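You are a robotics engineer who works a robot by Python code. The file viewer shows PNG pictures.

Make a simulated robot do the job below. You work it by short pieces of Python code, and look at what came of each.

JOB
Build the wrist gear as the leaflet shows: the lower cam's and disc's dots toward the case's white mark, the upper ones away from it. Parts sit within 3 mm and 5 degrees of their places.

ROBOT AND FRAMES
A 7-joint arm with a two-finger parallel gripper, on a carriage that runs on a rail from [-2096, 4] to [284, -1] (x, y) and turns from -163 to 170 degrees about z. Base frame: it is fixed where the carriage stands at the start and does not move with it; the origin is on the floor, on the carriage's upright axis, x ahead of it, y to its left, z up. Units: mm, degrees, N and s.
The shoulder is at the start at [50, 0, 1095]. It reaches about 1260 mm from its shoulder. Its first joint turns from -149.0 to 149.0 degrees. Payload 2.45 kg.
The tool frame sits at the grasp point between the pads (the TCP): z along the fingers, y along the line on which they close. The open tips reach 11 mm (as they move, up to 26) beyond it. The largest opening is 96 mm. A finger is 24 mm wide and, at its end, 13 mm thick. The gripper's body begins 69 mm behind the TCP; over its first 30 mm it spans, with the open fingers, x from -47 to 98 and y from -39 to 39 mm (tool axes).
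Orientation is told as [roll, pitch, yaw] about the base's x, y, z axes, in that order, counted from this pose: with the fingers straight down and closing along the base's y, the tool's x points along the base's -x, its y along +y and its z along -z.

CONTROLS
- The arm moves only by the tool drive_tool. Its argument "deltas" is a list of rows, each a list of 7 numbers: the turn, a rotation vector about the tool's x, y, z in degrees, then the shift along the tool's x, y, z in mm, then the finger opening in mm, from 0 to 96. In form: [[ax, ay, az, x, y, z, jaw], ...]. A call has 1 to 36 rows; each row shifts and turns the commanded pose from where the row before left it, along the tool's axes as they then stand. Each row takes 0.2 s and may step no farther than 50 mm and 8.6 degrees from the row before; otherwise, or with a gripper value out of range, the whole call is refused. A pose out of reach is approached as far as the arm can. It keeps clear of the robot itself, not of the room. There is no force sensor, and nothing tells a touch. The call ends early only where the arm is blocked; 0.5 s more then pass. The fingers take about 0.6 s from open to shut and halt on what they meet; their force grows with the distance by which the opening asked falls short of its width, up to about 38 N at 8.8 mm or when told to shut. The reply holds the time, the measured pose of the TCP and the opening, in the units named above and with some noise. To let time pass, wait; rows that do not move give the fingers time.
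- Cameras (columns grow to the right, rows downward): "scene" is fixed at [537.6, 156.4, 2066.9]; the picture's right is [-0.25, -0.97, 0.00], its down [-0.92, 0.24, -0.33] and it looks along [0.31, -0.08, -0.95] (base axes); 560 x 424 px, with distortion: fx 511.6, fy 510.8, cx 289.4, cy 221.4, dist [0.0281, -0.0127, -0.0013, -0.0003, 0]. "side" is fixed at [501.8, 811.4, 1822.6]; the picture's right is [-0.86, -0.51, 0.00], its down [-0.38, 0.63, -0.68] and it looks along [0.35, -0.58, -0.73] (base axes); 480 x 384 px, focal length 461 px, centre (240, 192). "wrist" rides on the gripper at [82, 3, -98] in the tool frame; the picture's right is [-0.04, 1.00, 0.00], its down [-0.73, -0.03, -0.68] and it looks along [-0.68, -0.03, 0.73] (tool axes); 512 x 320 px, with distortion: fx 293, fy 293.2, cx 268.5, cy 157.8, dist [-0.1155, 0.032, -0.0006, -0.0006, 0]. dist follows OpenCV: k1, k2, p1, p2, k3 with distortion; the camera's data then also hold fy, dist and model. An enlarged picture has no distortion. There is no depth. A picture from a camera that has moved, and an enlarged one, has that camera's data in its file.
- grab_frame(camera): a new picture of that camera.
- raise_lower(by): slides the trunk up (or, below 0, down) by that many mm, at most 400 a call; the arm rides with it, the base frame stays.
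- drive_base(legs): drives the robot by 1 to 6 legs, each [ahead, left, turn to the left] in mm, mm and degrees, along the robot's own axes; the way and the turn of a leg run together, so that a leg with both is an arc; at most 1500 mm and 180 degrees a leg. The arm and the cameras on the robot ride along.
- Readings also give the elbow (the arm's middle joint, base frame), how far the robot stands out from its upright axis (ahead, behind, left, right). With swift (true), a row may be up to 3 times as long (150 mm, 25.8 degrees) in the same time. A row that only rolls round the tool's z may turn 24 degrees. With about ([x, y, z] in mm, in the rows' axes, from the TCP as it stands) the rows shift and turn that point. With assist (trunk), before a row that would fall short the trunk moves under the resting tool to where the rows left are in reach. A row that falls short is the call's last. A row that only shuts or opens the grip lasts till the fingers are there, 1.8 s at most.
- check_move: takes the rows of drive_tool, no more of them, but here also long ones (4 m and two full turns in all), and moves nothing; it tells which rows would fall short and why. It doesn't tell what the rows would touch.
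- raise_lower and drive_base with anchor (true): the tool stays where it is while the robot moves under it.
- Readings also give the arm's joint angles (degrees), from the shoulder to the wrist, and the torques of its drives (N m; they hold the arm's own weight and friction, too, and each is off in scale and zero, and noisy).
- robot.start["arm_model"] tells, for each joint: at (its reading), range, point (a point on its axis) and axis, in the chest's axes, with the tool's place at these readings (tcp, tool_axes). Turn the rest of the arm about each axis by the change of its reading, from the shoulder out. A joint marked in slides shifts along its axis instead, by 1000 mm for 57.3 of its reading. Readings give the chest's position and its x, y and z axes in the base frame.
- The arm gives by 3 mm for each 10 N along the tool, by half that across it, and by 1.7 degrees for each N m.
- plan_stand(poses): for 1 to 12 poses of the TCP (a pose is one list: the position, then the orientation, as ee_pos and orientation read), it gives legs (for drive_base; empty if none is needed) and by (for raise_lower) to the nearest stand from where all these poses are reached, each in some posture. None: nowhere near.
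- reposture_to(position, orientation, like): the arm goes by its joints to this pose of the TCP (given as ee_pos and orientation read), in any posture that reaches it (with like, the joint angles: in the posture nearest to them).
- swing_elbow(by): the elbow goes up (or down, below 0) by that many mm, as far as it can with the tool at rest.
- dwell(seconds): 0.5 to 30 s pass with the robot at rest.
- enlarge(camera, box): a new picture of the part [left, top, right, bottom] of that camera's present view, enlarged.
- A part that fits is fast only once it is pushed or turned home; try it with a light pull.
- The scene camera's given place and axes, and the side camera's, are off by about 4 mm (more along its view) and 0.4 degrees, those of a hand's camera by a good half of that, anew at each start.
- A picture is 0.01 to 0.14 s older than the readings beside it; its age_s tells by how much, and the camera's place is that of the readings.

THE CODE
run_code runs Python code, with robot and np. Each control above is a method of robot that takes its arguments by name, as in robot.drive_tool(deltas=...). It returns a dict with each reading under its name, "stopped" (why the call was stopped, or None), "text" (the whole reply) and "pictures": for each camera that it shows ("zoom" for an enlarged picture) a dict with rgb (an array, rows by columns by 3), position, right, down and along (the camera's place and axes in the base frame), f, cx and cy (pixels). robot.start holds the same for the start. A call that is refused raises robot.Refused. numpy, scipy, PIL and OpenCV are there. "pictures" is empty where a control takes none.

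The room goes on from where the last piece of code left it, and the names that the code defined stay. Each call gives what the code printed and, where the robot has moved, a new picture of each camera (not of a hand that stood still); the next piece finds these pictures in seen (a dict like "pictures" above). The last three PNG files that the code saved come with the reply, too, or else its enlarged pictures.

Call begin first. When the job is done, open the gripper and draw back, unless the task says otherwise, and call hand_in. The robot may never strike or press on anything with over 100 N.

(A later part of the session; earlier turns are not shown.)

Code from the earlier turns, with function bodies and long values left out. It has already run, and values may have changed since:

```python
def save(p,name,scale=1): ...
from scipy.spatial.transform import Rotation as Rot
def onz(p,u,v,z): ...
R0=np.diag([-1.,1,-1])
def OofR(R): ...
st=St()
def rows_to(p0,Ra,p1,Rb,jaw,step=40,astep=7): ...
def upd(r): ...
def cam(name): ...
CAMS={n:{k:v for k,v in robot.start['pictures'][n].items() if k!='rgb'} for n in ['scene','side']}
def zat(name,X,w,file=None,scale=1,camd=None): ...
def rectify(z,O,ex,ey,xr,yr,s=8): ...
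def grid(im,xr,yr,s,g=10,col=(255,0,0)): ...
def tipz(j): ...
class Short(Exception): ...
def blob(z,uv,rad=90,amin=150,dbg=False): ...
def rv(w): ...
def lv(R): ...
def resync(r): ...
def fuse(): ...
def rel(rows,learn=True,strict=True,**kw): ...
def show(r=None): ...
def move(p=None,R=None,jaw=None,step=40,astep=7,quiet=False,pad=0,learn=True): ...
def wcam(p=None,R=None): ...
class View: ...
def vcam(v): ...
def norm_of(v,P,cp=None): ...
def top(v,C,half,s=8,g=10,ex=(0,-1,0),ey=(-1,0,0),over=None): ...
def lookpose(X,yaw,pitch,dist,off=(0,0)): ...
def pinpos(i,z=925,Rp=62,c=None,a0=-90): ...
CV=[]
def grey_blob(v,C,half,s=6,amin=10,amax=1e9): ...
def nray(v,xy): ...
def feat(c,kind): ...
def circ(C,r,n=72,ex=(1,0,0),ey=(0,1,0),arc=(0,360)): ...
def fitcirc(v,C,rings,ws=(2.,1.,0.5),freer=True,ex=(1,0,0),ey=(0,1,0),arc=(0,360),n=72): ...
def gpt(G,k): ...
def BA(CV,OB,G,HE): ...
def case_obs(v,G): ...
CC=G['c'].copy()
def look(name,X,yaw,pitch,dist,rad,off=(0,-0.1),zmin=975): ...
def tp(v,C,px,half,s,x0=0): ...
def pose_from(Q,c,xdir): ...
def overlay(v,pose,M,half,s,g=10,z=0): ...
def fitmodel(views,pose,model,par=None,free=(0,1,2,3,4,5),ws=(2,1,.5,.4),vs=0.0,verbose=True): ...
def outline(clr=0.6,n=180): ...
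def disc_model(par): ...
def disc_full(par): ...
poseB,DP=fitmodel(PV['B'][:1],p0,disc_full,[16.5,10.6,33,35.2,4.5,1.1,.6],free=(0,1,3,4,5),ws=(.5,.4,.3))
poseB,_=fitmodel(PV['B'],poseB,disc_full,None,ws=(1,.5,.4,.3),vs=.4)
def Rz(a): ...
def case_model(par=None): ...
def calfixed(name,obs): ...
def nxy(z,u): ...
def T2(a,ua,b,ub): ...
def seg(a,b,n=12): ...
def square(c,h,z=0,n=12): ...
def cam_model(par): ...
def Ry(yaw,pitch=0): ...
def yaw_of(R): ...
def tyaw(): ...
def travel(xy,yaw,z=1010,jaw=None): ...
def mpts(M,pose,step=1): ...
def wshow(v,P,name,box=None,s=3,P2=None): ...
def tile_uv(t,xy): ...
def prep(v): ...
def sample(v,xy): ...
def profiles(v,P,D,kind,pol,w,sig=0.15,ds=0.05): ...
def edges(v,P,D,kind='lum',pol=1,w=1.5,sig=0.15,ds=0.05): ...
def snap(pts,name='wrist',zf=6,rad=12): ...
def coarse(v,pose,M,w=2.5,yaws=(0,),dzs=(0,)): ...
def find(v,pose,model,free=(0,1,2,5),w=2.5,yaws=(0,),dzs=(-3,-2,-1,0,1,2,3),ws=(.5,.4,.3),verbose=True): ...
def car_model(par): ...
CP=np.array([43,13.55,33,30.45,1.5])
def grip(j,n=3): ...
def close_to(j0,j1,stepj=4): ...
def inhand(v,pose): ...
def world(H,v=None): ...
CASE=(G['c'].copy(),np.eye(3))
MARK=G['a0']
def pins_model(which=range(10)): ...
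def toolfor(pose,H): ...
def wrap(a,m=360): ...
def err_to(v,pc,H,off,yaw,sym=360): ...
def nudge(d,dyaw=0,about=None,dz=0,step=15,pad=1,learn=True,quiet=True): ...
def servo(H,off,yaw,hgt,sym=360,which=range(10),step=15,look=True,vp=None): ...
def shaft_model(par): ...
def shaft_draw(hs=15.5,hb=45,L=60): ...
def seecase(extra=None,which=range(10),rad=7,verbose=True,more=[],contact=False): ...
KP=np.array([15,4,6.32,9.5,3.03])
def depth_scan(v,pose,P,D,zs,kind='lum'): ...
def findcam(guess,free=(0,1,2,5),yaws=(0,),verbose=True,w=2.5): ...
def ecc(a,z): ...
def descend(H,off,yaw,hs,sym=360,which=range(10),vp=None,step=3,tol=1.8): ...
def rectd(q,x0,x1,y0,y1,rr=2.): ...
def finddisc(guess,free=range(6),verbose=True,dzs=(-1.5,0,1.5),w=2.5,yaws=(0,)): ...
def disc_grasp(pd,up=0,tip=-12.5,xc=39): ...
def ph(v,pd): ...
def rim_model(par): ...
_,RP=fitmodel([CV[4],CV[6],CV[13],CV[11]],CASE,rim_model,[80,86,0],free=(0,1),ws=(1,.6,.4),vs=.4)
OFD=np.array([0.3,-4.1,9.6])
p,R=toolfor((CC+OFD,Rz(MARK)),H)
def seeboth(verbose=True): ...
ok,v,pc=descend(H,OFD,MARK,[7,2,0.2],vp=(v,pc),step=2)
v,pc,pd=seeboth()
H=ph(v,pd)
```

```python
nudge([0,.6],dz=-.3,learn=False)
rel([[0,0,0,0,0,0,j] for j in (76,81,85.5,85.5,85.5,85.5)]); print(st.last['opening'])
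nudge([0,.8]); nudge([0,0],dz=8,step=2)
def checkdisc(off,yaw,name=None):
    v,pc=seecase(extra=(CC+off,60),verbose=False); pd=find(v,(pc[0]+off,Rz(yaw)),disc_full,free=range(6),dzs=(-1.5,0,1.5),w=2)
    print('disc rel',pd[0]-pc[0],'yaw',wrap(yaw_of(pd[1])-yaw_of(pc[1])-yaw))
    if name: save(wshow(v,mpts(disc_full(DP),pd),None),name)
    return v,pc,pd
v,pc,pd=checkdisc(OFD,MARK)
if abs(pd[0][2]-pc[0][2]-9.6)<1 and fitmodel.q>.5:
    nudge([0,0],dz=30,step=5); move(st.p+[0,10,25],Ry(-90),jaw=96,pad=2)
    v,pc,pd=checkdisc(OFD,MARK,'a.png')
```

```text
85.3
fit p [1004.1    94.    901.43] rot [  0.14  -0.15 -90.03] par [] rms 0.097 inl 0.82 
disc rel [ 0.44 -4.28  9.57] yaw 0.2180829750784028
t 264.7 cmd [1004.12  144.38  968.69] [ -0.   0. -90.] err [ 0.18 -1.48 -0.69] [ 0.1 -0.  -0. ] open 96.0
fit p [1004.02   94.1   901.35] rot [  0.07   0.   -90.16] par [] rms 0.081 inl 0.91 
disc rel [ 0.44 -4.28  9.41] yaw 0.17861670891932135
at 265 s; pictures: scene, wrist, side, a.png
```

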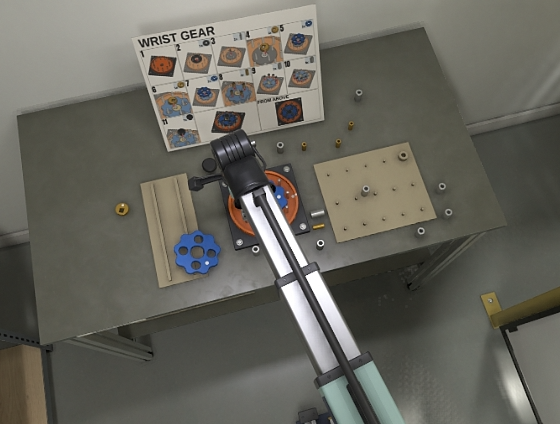

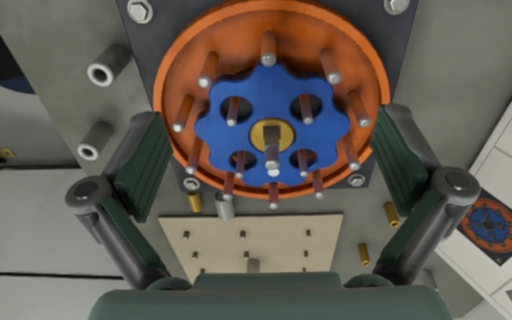

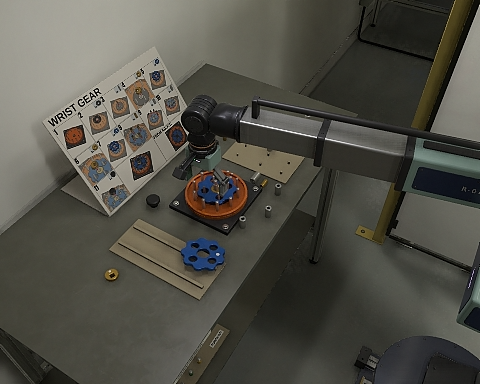

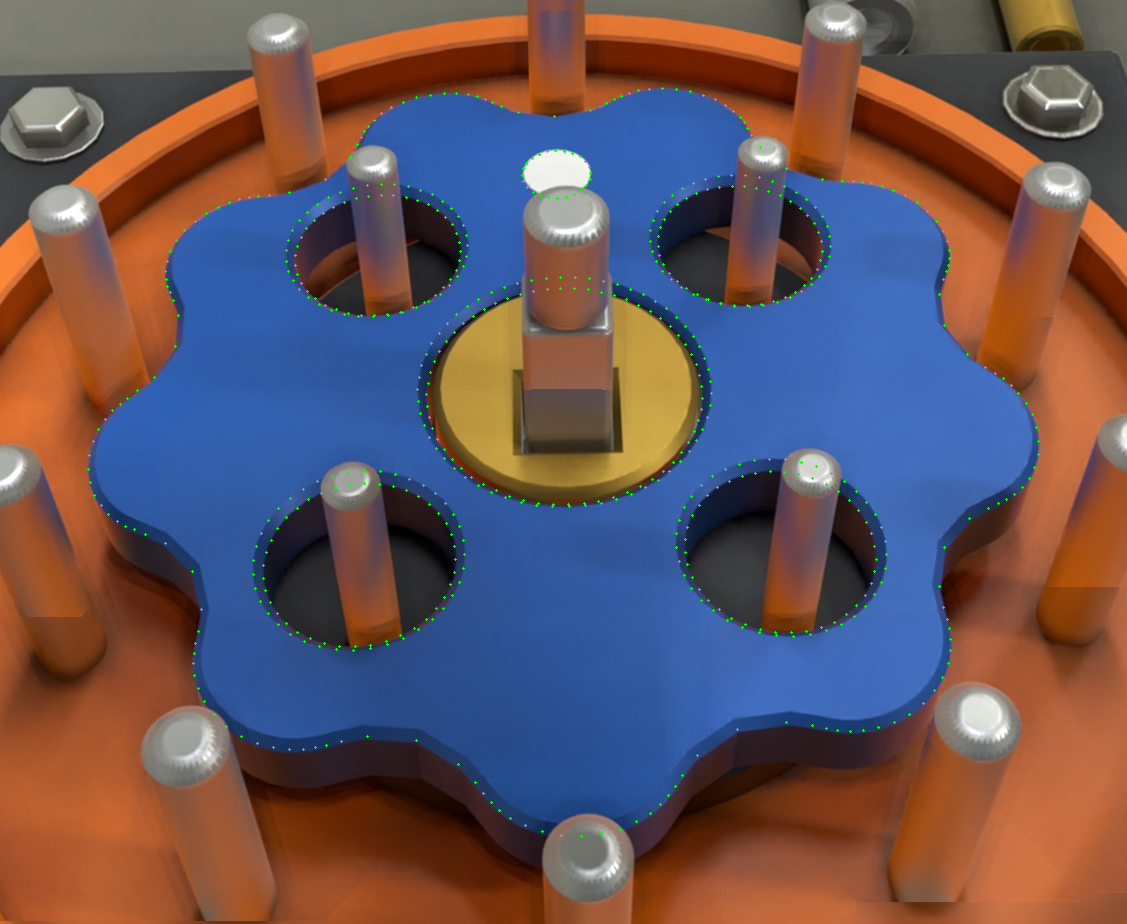

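```python
X2=onz(CAMS['scene'],122,209,870); print(X2)
travel(X2[:2]-[40,0],0,1010,jaw=46)
move([X2[0]-15,X2[1],930],pad=1)
v=snap([X2],rad=26); save(top(v,X2,26,16,5),'a.png')
```

```text
[1084.35  441.46  870.  ]
t 268.7 cmd [1044.36  441.46 1009.98] [-0.  0. -0.] err [ 0.44 -0.86 -0.08] [-0.3 -0.   0.1] open 45.6
t 269.9 cmd [1069.33  441.46  930.01] [-0.  0.  0.] err [-0.83 -0.56  0.99] [-0.2 -0.   0.1] open 45.6
at 270 s; pictures: scene, wrist, side, a.png
```

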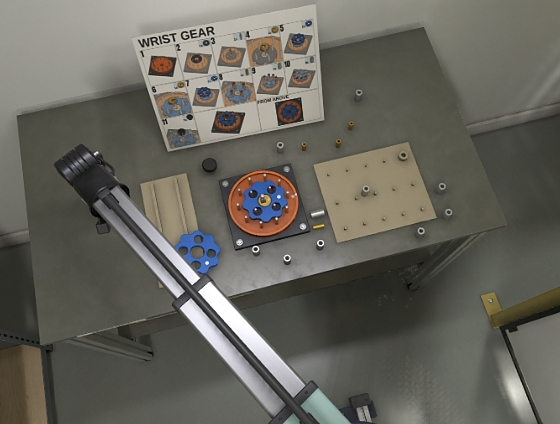

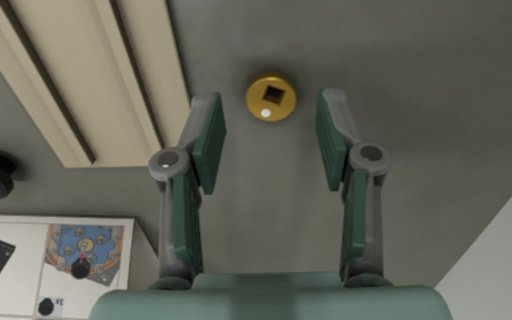

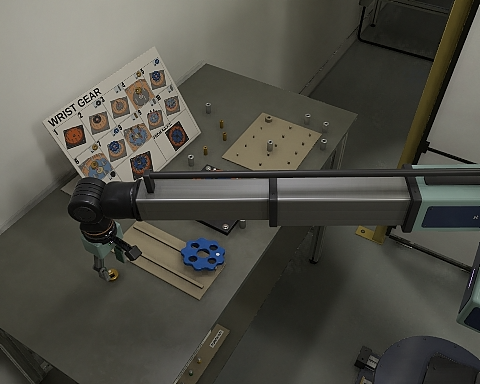

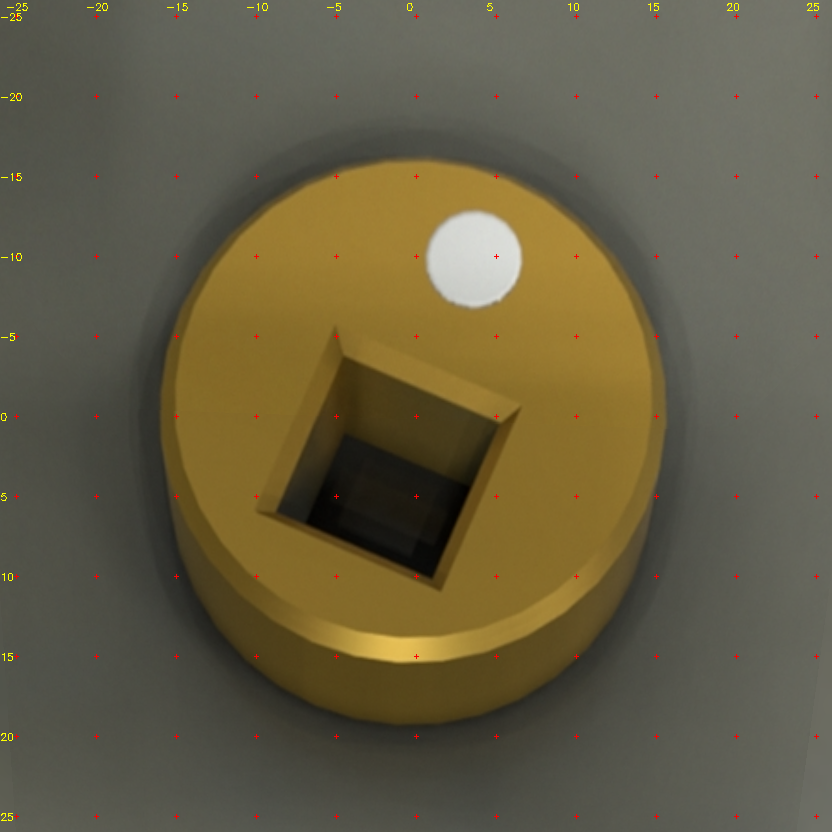

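```python
pk=find(v,(X2+[1.1,.2,0],Rz(-23.7)),cam_model,yaws=(-2,0,2))
move(pk[0]+[0,0,31],Ry(yaw_of(pk[1])),pad=1); st.yaw=tyaw()
v,pk=findcam(pk); move(pk[0]+[0,0,17.5],Ry(yaw_of(pk[1])),step=5,pad=1)
v,pk=findcam(pk); d=inhand(v,pk)[0]; print(d)
if abs(d[1])>.6 or abs(d[2]-17.5)>.8: nudge(pk[0]-st.p,dz=17.5-d[2])
close_to(46,23,3.2)
v,pk=findcam(pk); H=ph(v,pk)
move(st.p+[0,0,30],step=10,pad=1)
v,pk=findcam(world(H),free=range(6)); H=ph(v,pk)
save(wshow(v,mpts(cam_model(KP),pk),None,box=[-.25,-.45,.25,.05]),'b.png',1)
```

```text
fit p [1085.88  441.64  869.28] rot [  0.    0.  -23.5] par [] rms 0.059 inl 1.00 
t 271.2 cmd [1085.88  441.63  900.28] [ -0.    0.  -23.5] err [-0.58  0.47  0.72] [-0.18  0.08  0.  ] open 45.6
fit p [1086.02  441.06  868.66] rot [  0.     0.   -23.59] par [] rms 0.049 inl 0.94 
t 272.2 cmd [1086.02  441.05  886.12] [ -0.     0.   -23.59] err [-0.42 -0.35 -1.32] [-0.09  0.04  0.19] open 45.6
fit p [1086.14  441.29  869.11] rot [  0.     0.   -23.52] par [] rms 0.058 inl 0.94 
[-0.02  0.29 17.01]
grip 23 -> 31.4
fit p [1086.01  440.92  869.31] rot [  0.     0.   -23.36] par [] rms 0.062 inl 0.95 
in hand [-0.01 -0.08 16.74] [-0.08 -0.07 -0.24] open 31.4
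t 275.8 cmd [1086.04  441.02  916.06] [ -0.01   0.   -23.59] err [-0.34 -0.12  0.74] [-0.12 -0.06 -0.01] open 31.4
fit p [1085.91  440.97  899.48] rot [  0.04   0.46 -23.42] par [] rms 0.074 inl 0.99 
in hand [ 0.12 -0.08 16.58] [-0.12 -0.54 -0.18] open 31.4
at 276 s; pictures: scene, wrist, side, b.png
```

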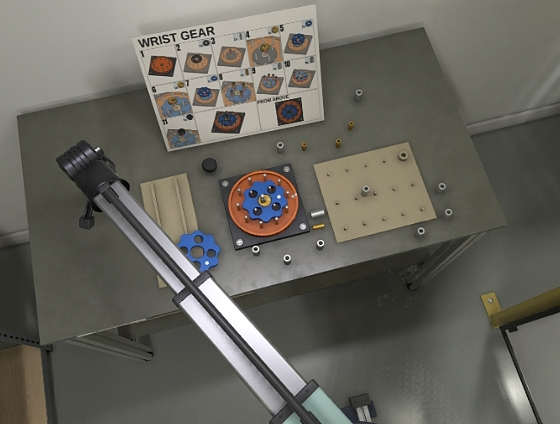

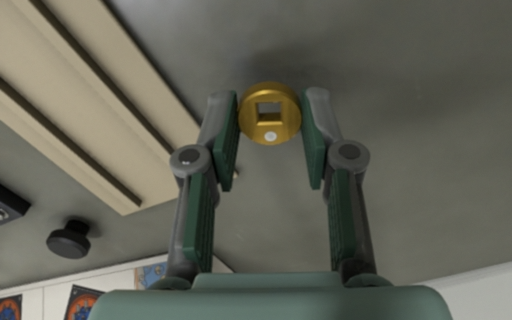

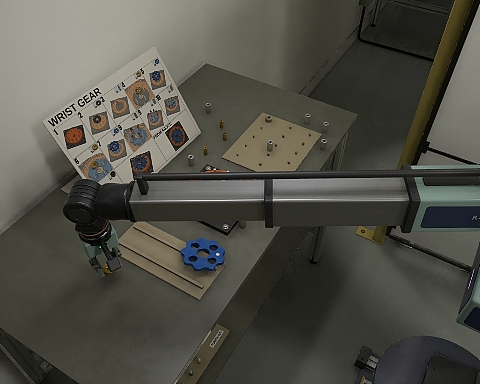

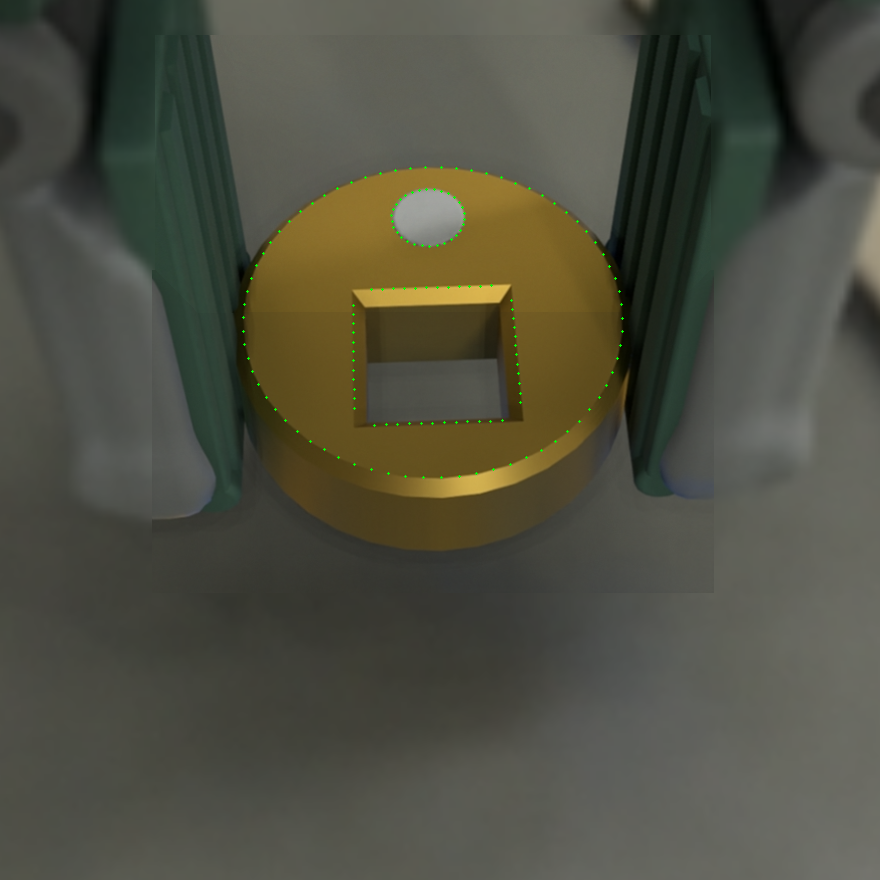

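```python
OFK2=ecc(MARK+180,19.7)+[.2,0,0]
p,R=toolfor((CC+OFK2,Rz(MARK+180)),H); print(p,OofR(R))
travel(p[:2],OofR(R)[2],1005)
move(p+[0,0,46],pad=1)
ok,v,pc=descend(H,OFK2,MARK+180,[38,36,29,22,16,2],tol=2.2)
v,pk=findcam(world(H),free=range(6)); ph(v,pk)
save(wshow(v,mpts(cam_model(KP),pk),None,box=[-.4,-.5,.4,.1]),'b.png')
```

```text
[1003.72  102.25  927.75] [-0.12 -0.54 89.65]
t 280.9 cmd [1003.72  102.28 1005.02] [ 0.    0.   89.65] err [-0.22  0.72  0.38] [ 0.    0.1  -0.05] open 31.4
t 281.7 cmd [1003.7   102.28  973.77] [ 0.01  0.   89.65] err [-1.2   1.02  0.23] [ 0.    0.09 -0.15] open 31.4
err [  1.4   -0.32 -47.01] yaw 0.10 q 0.59
err [ -0.23   0.33 -37.03] yaw 0.09 q 0.58
err [ -0.23   0.32 -35.76] yaw 0.12 q 0.57
err [ -0.49   0.01 -28.55] yaw 0.12 q 0.63
err [  0.35  -0.36 -22.57] yaw 0.13 q 0.61
err [ -0.59  -0.06 -15.69] yaw 0.08 q 0.60
err [ 0.32  0.19 -2.29] yaw 0.12 q 0.64
fit p [1003.95  101.97  914.  ] rot [ 0.07 -0.35 89.96] par [] rms 0.113 inl 0.68 
in hand [ 0.22 -0.07 16.18] [ 0.01  0.35 -0.42] open 31.4
at 292 s; pictures: scene, wrist, side, b.png
```

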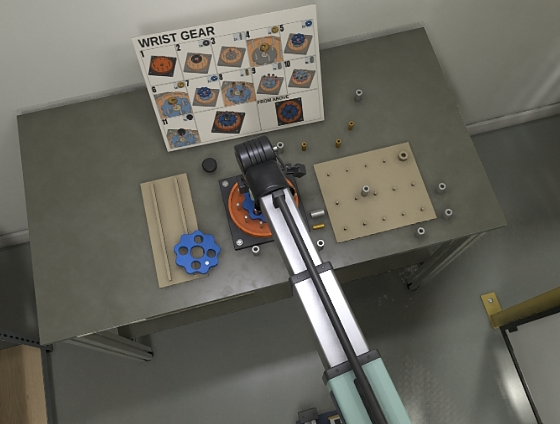

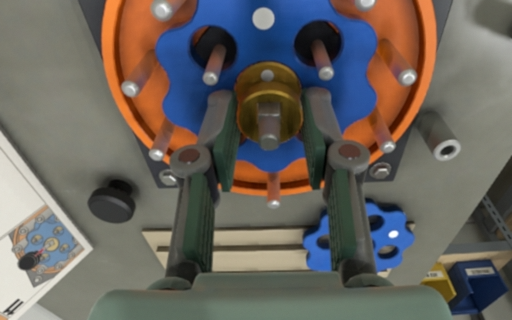

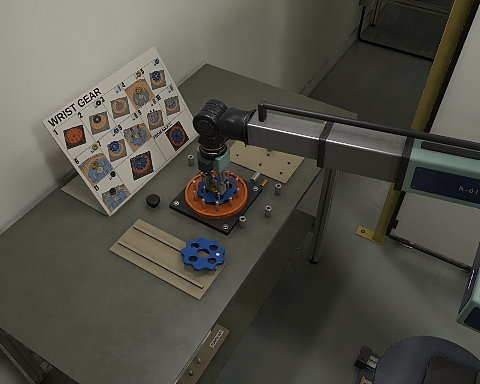

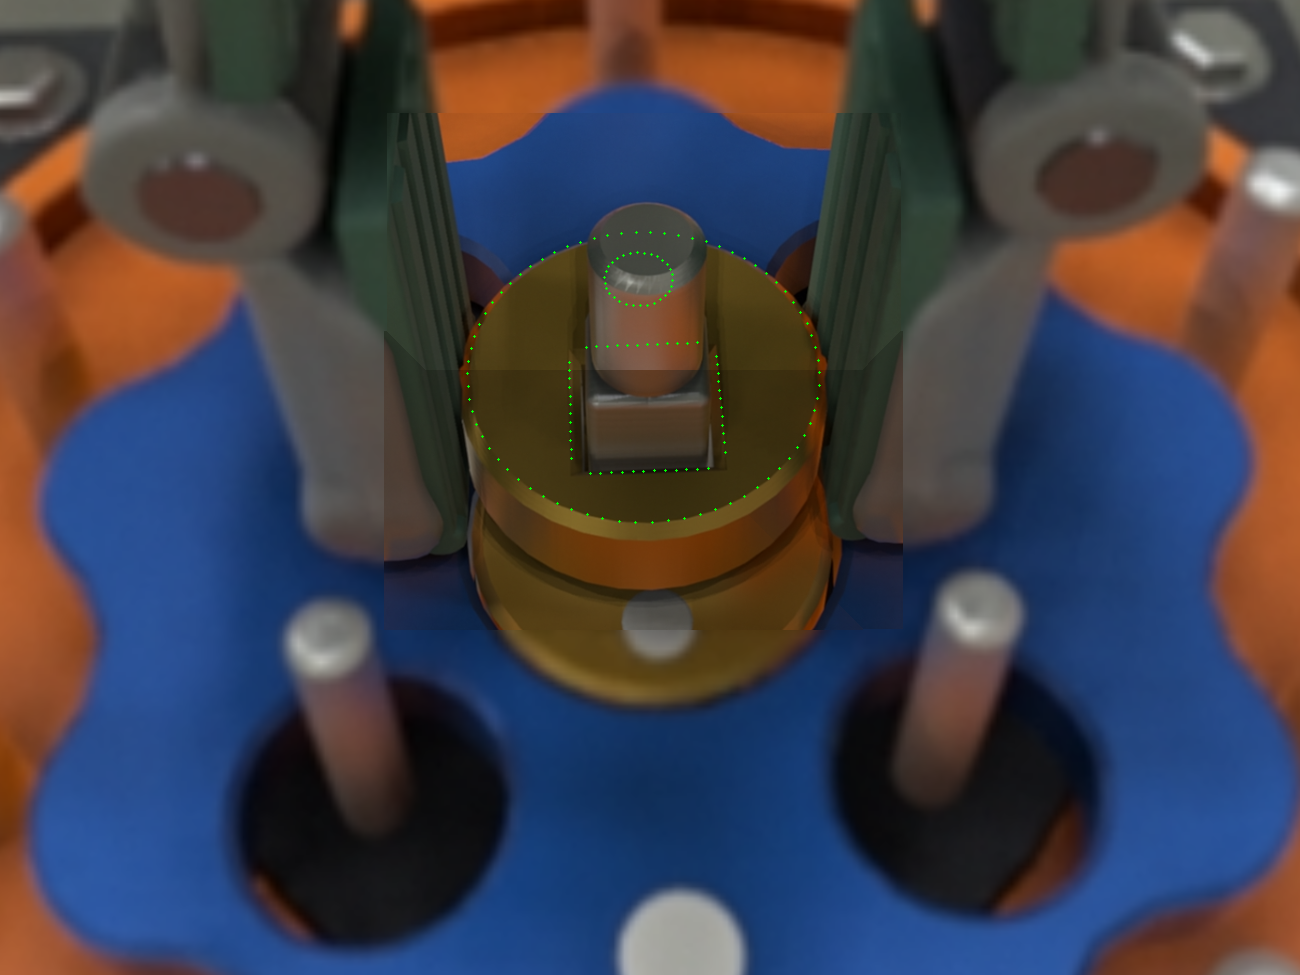

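```python
def servo(H,off,yaw,hgt,sym=360,which=range(10),step=15,look=True,vp=None):
    v,pc=vp or seecase(which=which,verbose=False); e,dy,w=err_to(v,pc,H,off,yaw,sym)
    print('err',e,'yaw %.2f'%dy,'q %.2f'%fitmodel.q)
    if hgt is not None:
        n=np.hypot(*e[:2])
        if n>0.22 or abs(dy)>.3: nudge(e*(1 if n>1.5 else .7),dy if abs(dy)>.3 else 0,about=world(H)[0])
        nudge([0,0],dz=e[2]+hgt,step=step,learn=hgt>1)
    return v,pc,e
nudge([0,0],dz=-2.4,learn=False); servo(H,OFK2,MARK+180,None)
close_to(29,39,3.3); move(st.p+[0,0,35],step=10); 
move(st.p+[0,0,20],jaw=96,quiet=True); move(st.p+[-25,0,0],Ry(0),pad=2); st.yaw=0
v,pc=seecase(extra=(CC+[0,0,15],60)); pk=find(v,(pc[0]+OFK2,Rz(MARK+180)),cam_model,free=(0,1,2,5)); K2=pk[0]-pc[0]; print('cam rel',K2,yaw_of(pk[1])-yaw_of(pc[1]))
pd=find(v,(pc[0]+OFD,Rz(MARK)),disc_full,free=range(6),dzs=(0,),w=2); print('disc rel',pd[0]-pc[0])
save(wshow(v,mpts(cam_model(KP),pk),None),'b.png',1.5)
def disc_grasp(pd,up=0,tip=-10.7,xc=39.2):
    return pd[0]+pd[1]@np.array([-xc,0,tip+tipz(82.4)+up]),pd[1]@Rz(180)@R0
p,R=disc_grasp(poseB,40); print(p,OofR(R))
travel(p[:2],OofR(R)[2],1000,jaw=92)
move(p,R,pad=1)
v,pd=finddisc(poseB); ph(v,pd)
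save(wshow(v,mpts(disc_full(DP),pd),None,box=[-.7,-.58,.7,.3]),'a.png')
```

```text
err [ 0.3   0.2  -0.29] yaw 0.11 q 0.64
grip 39 -> 38.7
t 294.9 cmd [1003.9   102.21  962.77] [ 0.05  0.   89.64] err [-0.8   0.59 -1.67] [ 0.    0.05 -0.14] open 38.7
t 299.2 cmd [978.87 102.2  982.77] [ 0. -0.  0.] err [-0.17 -0.   -0.67] [ 0.1 -0.3 -0.1] open 95.5
fit p [1003.79   98.45  892.08] rot [0.   0.   0.07] par [] rms 0.067 inl 0.92 
fit p [1004.05  102.44  911.87] rot [ 0.   0.  90.6] par [] rms 0.070 inl 0.93 
cam rel [ 0.26  3.99 19.79] 90.52987404016045
fit p [1005.66   94.55  901.59] rot [ -0.11  -0.06 -89.95] par [] rms 0.085 inl 0.87 
disc rel [ 1.87 -3.9   9.51]
[958.83 289.26 929.31] [10.93 -5.72 27.4 ]
t 301.5 cmd [958.82 289.27 999.99] [-0.   0.  27.4] err [-0.72 -0.37 -0.19] [-0.09 -0.05 -0.2 ] open 91.7
t 302.5 cmd [958.81 289.26 929.33] [10.93 -5.72 27.39] err [-0.11  0.24  0.57] [-0.08  0.09 -0.2 ] open 91.7
fit p [924.3  280.84 881.09] rot [ -10.71    5.44 -152.57] par [] rms 0.061 inl 0.49 
in hand [39.1  -0.28 45.39] [  0.18  -0.22 179.86] open 91.7
at 303 s; pictures: scene, wrist, side, b.png, a.png
```

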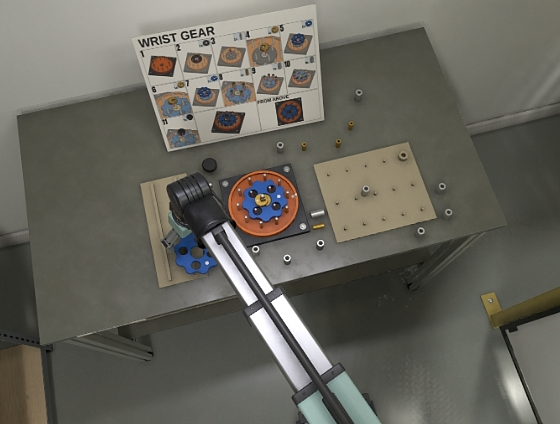

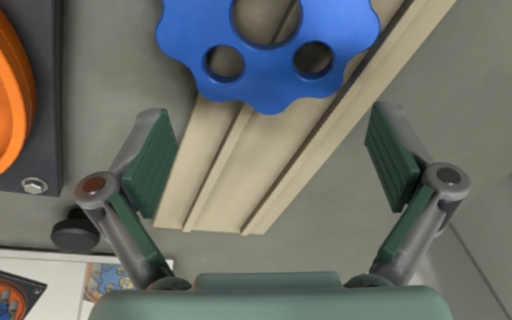

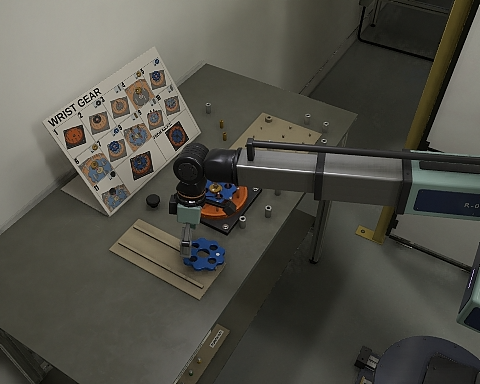

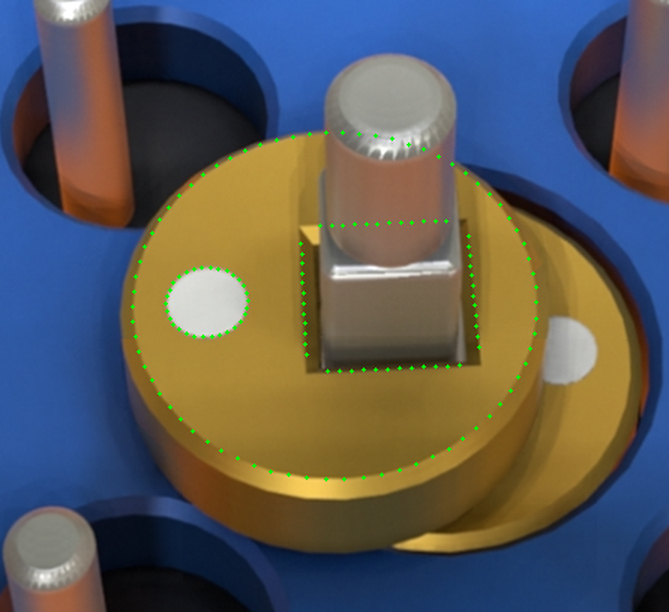

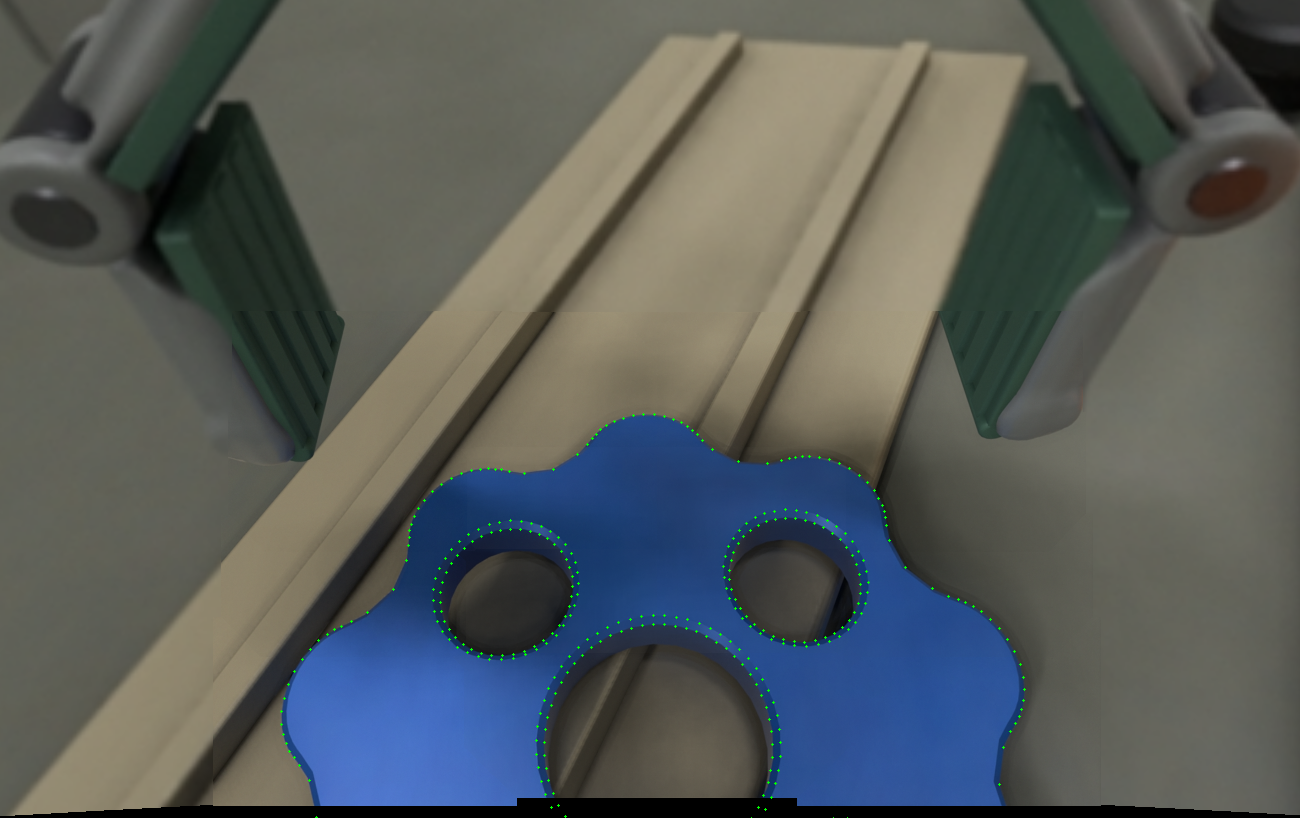

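```python
def survey(yaw=90,pitch=38,dist=215,rad=72,zc=15):
    p,R=lookpose(CC+[0,0,zc],yaw,pitch,dist,(0,-0.08)); 
    if st.p[2]<985: move([st.p[0],st.p[1],990],Ry(tyaw()),quiet=True)
    p[2]=max(p[2],985); move(p,R,pad=1,quiet=True); st.yaw=yaw
    v=snap([CC+[0,0,zc]],rad=rad); pc=find(v,CASE,pins_model(),dzs=(-1.5,0,1.5),ws=(.8,.5,.35)); return v,pc
def cpins_model(par=None): return car_model(CP)[4:]
v,pc=survey()
pd=find(v,(pc[0]+OFD,Rz(MARK)),disc_full,free=(0,1,5),w=2.5); print('disc rel',pd[0]-pc[0],wrap(yaw_of(pd[1])-yaw_of(pc[1])-MARK))
pk=find(v,(pc[0]+K2,Rz(MARK+180)),cam_model,free=(0,1,5)); print('cam2',pk[0]-pc[0])
pr=find(v,(pc[0]+[0,0,-.4],Rz(MARK)),cpins_model,free=(0,1,5)); print('carrier',pr[0]-pc[0],wrap(yaw_of(pr[1])-yaw_of(pc[1])-MARK))
save(top(v,pc[0]+[0,0,9.6],70,9,10,over=mpts(disc_full(DP),pd)),'a.png')
```

```text
fit p [1004.01   98.05  891.91] rot [0.   0.   0.03] par [] rms 0.042 inl 0.97 
fit p [1005.65   94.19  901.51] rot [  0.     0.   -89.99] par [] rms 0.061 inl 0.87 
disc rel [ 1.64 -3.85  9.6 ] 0.15908386281626008
fit p [1004.18  102.04  911.7 ] rot [ 0.    0.   90.72] par [] rms 0.033 inl 0.99 
cam2 [ 0.17  4.   19.79]
fit p [1003.35   98.21  891.51] rot [  0.     0.   -90.02] par [] rms 0.045 inl 1.00 
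carrier [-0.66  0.16 -0.4 ] 0.12263015470375649
at 306 s; pictures: scene, wrist, side, a.png
```

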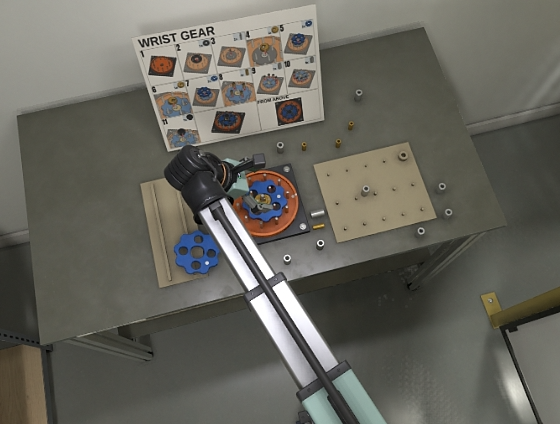

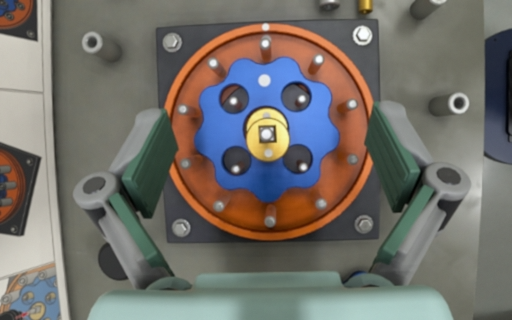

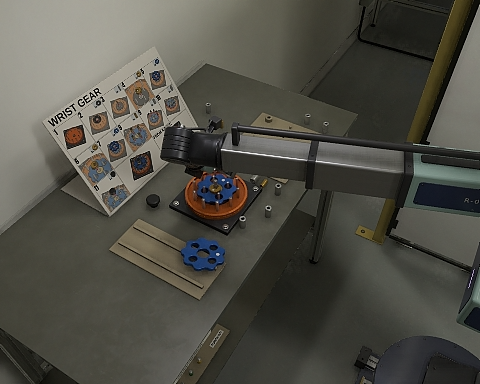

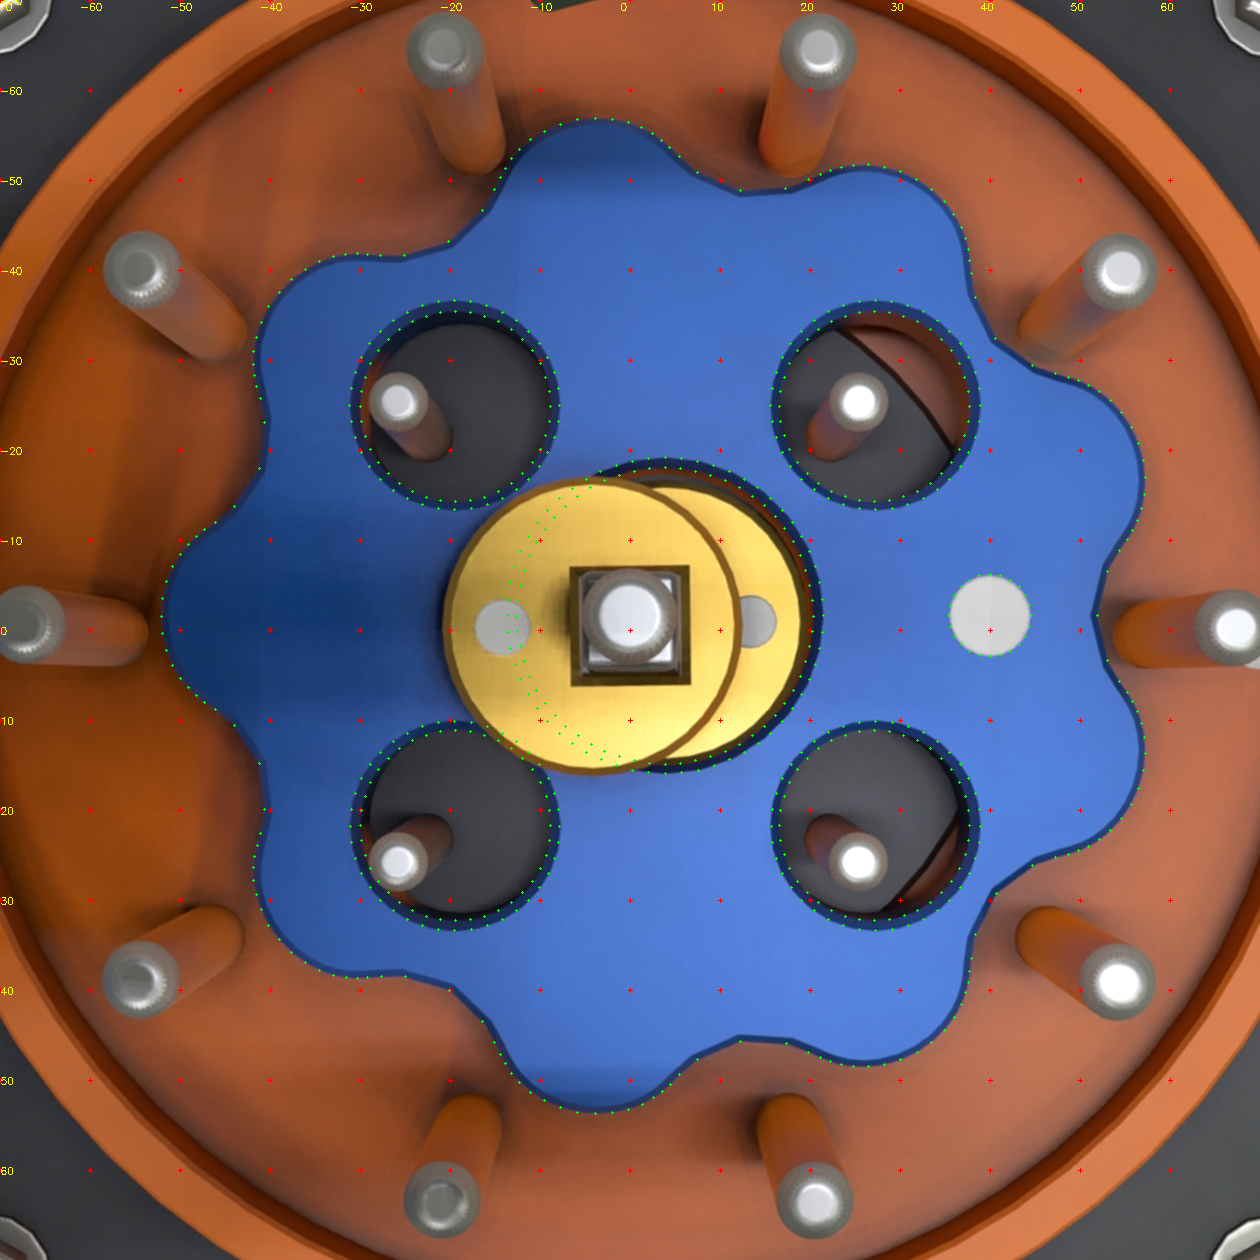

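```python
Hn=(np.array([-40.3,0,9.5]),R0.T.copy())   # tips 7 mm below the disc's top
OFT=np.array([0.7,-3.85,9.6])
p,R=toolfor((CC+OFT,Rz(MARK)),Hn); print(p,OofR(R))
move([1000,100,1000],Ry(90),quiet=True); travel(p[:2],OofR(R)[2],1000,jaw=87)
move(p+[0,0,40],pad=1)
ok,v,pc=descend(Hn,OFT,MARK,[30,28,20,10,0],step=3)
pd=find(v,(pc[0]+[1.6,-3.85,9.6],Rz(MARK)),disc_full,free=(0,1,5),w=2); print(pd[0]-pc[0])
v,pc=seecase(extra=(CC+OFT,60)); save(wshow(v,mpts(pins_model()(),pc),None,box=[-.7,-.58,.7,.3]),'a.png')
```

```text
[1004.45  134.74  910.57] [  0.     0.   -90.18]
t 314.5 cmd [1004.42  134.74  999.98] [ -0.     0.   -90.18] err [-1.22 -0.24 -0.48] [-0.2  -0.1  -0.22] open 86.4
t 315.5 cmd [1004.44  134.77  950.56] [ -0.    -0.01 -90.18] err [-0.24  1.43 -0.16] [-0.19 -0.1  -0.22] open 86.4
err [  0.32  -0.73 -39.82] yaw 0.09 q 0.59
err [  0.77   0.33 -29.83] yaw 0.10 q 0.65
err [ -0.24   0.57 -27.9 ] yaw 0.07 q 0.62
err [ -0.16  -0.09 -20.08] yaw 0.06 q 0.62
err [ -0.01  -0.02 -10.56] yaw 0.09 q 0.61
err [0.05 0.35 0.52] yaw 0.08 q 0.66
fit p [1005.71   94.6   901.44] rot [  0.     0.   -90.21] par [] rms 0.087 inl 0.76 
[ 1.64 -4.2   9.6 ]
fit p [1004.08   98.8   891.84] rot [ 0.   0.  -0.1] par [] rms 0.089 inl 0.66
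at 322 s; pictures: scene, wrist, side, a.png
```

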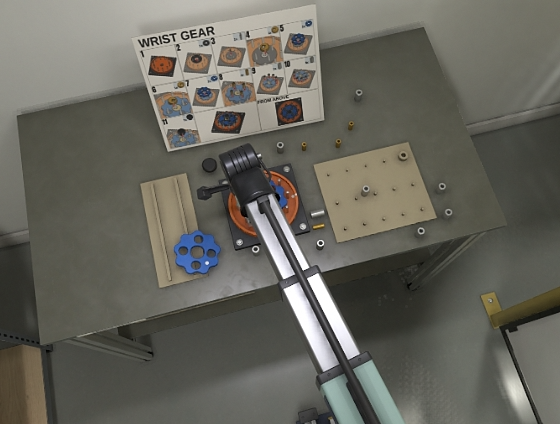

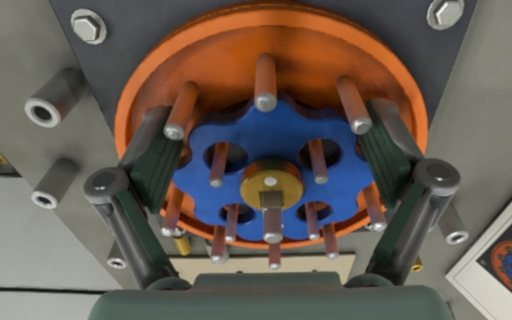

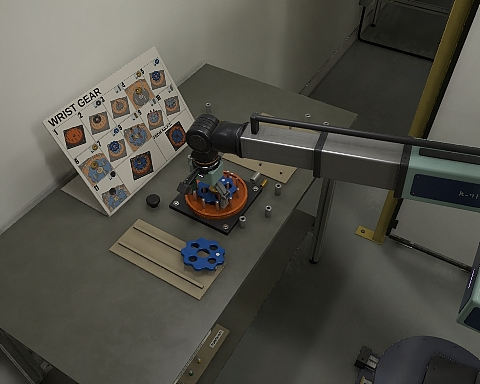

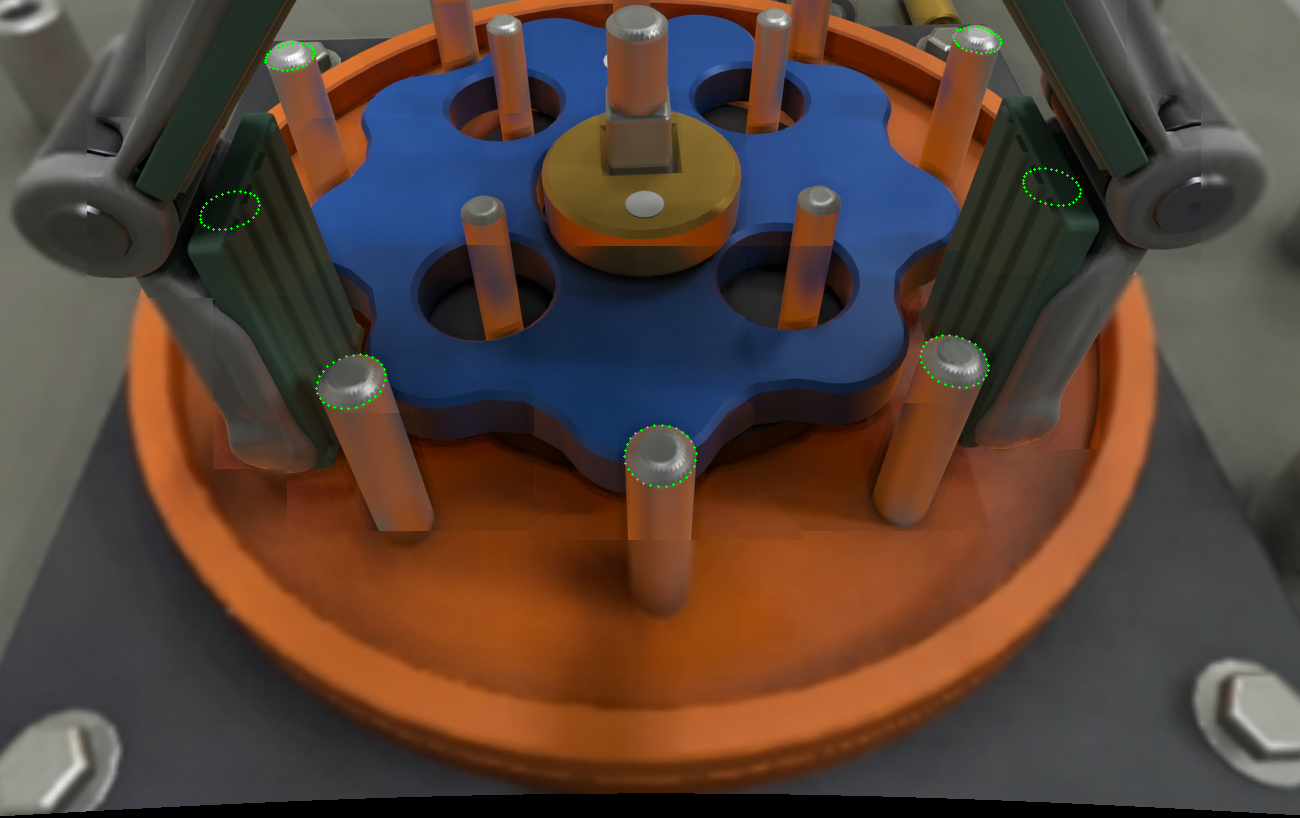

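```python
nudge([0,0],dz=.7)
rel([[0,0,0,0,0,0,j] for j in (83,79,75,75,75)]); print(st.last['opening'])
def drel(off,yaw,free=(0,1,5)):
    v,pc=seecase(extra=(CC+off,60),verbose=False); pd=find(v,(pc[0]+off,Rz(yaw)),disc_full,free=free,w=2.2,verbose=False,dzs=(-1,0,1))
    d=pd[0]-pc[0]; a=wrap(yaw_of(pd[1])-yaw_of(pc[1])-yaw); print('disc rel',d,'yaw %.2f q %.2f'%(a,fitmodel.q)); return d,a,v,pc,pd
for i in range(5):
    d,a,v,pc,pd=drel(OFD,MARK); e=np.array([-0.15,-4.0,0])-d
    if np.hypot(*e[:2])<.25 and abs(a-.1)<.3: break
    nudge(e*.8,-(a-.1)*.8 if abs(a-.1)>.3 else 0,about=pd[0],learn=False)
```

```text
82.4
disc rel [ 0.96 -4.55  9.6 ] yaw 0.70 q 0.71
disc rel [ 0.18 -3.71  9.6 ] yaw 0.24 q 0.69
disc rel [ 0.03 -3.57  9.6 ] yaw 0.23 q 0.70
disc rel [-0.21 -3.91  9.6 ] yaw 0.24 q 0.69
at 325 s; pictures: scene, wrist, side, 1783_zoom.png, 1784_zoom.png, 1785_zoom.png
```

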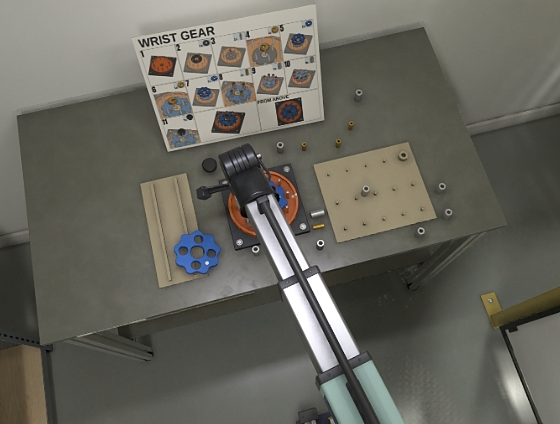

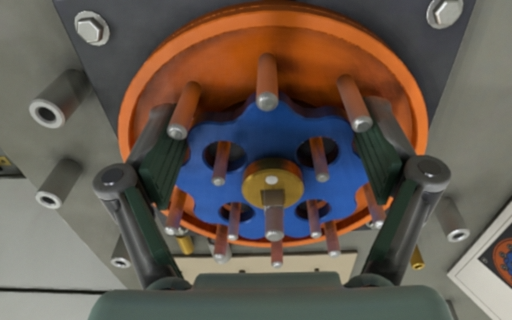

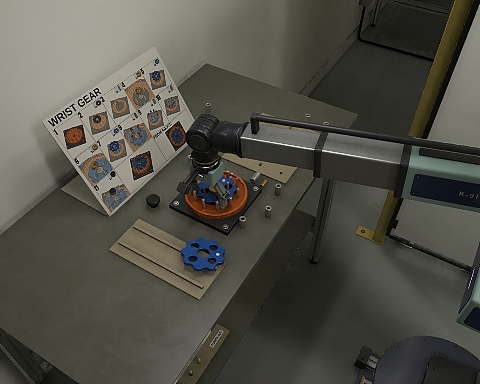

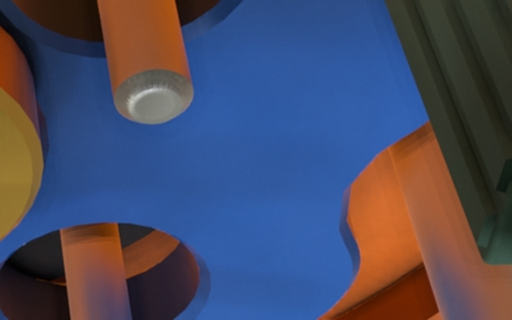

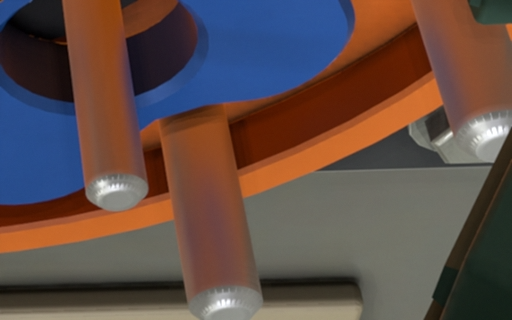

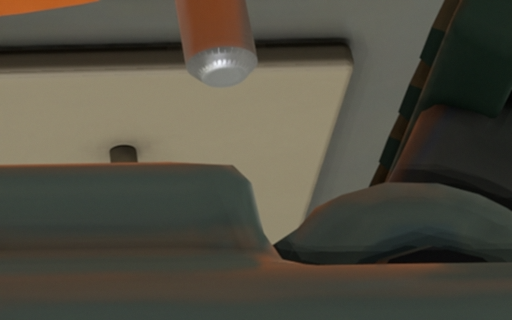

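```python
rel([[0,0,0,0,0,0,j] for j in (80,86,86,86,86)]); print(st.last['opening'])
nudge([0,0],dz=10,step=2); d,a,v,pc,pd=drel(OFD,MARK,range(6))
nudge([0,0],dz=32,step=5); move(st.p+[0,0,40],jaw=96,quiet=True)
def report(upper=False,img='a.png',**kw):
    v,pc=survey(**kw); o={}
    if not upper:
        pd=find(v,(pc[0]+OFD,Rz(MARK)),disc_full,free=(0,1,5),w=2.5,verbose=False)
        print('lower disc',pd[0]-pc[0],wrap(yaw_of(pd[1])-yaw_of(pc[1])-MARK),fitmodel.q)
    else:
        pd=find(v,(pc[0]+OFU,Rz(MARK+180)),disc_full,free=range(6),w=2.5,verbose=False,dzs=(-1,0,1))
        print('upper disc',pd[0]-pc[0],wrap(yaw_of(pd[1])-yaw_of(pc[1])-MARK-180),fitmodel.q,Rot.from_matrix(pd[1]).as_euler('xyz',degrees=True)[:2])
    pk=find(v,(pc[0]+K2,Rz(MARK+180)),cam_model,free=(0,1,5),verbose=False,yaws=(-2,0,2)); print('cam2',pk[0]-pc[0],wrap(yaw_of(pk[1])-yaw_of(pc[1])-MARK-180),fitmodel.q)
    pr=find(v,(pc[0]+[0,0,-.4],Rz(MARK)),cpins_model,free=(0,1,5),verbose=False); print('carrier',pr[0]-pc[0],wrap(yaw_of(pr[1])-yaw_of(pc[1])-MARK),fitmodel.q)
    if img: save(top(v,pc[0]+[0,0,19.6 if upper else 9.6],80,7,0,over=mpts(disc_full(DP),pd)),img)
    return v,pc,pd,pk,pr
v,pc,pd,pk,pr=report(yaw=-90,img=None); K2=pk[0]-pc[0]
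p,R=disc_grasp(poseB,40)
move([1000,120,1000],Ry(-60),quiet=True); st.yaw=-60
travel(p[:2],OofR(R)[2],1000,jaw=92)
move(p,R,pad=1)
v,pd=finddisc(poseB); ph(v,pd)
move(*disc_grasp(pd,12),step=10,pad=1)
v,pd=finddisc(pd); ph(v,pd)
move(*disc_grasp(pd,0),step=4,pad=1)
v,pd=finddisc(pd); ph(v,pd)
save(wshow(v,mpts(disc_full(DP),pd),None,box=[-.7,-.58,.7,.3]),'a.png')
```

```text
85.6
disc rel [-0.26 -4.12  9.65] yaw 0.21 q 0.74
fit p [1003.48   98.68  891.58] rot [0.   0.   0.04] par [] rms 0.040 inl 0.97 
lower disc [-0.28 -3.81  9.6 ] 0.2111400980075473 0.8788819875776398
cam2 [-0.24  3.77 19.79] 1.2140999722496133 1.0
carrier [-0.65  0.14 -0.4 ] 0.13934133149359695 1.0
t 338.6 cmd [ 958.82  289.28 1000.  ] [-0.   -0.   27.39] err [-0.32  0.22  1.3 ] [-0.09 -0.04 -0.29] open 91.4
t 339.5 cmd [958.85 289.29 929.33] [10.94 -5.73 27.39] err [0.75 1.11 0.97] [ 0.13 -0.12 -0.18] open 91.4
fit p [924.72 280.78 880.05] rot [ -10.75    5.5  -152.4 ] par [] rms 0.063 inl 0.49 
in hand [39.1  -0.76 46.23] [  0.2   -0.42 179.73] open 91.4
t 340.5 cmd [959.37 295.06 901.4 ] [10.74 -5.5  27.59] err [ 0.33 -1.36 -0.7 ] [-0.17  0.02 -0.01] open 91.4
fit p [923.8  281.94 880.16] rot [ -10.77    5.19 -152.5 ] par [] rms 0.069 inl 0.54 
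in hand [39.44  1.52 18.18] [  -0.13   -0.21 -179.86] open 91.4
t 341.7 cmd [958.47 298.71 889.6 ] [10.77 -5.2  27.5 ] err [-0.57 -1.01  0.8 ] [-0.01 -0.35  0.18] open 91.4
fit p [923.93 281.73 880.44] rot [ -10.81    5.21 -152.47] par [] rms 0.075 inl 0.62 
in hand [39.17 -0.05  5.57] [  -0.15   -0.19 -179.84] open 91.4
at 342 s; pictures: scene, wrist, side, a.png
```

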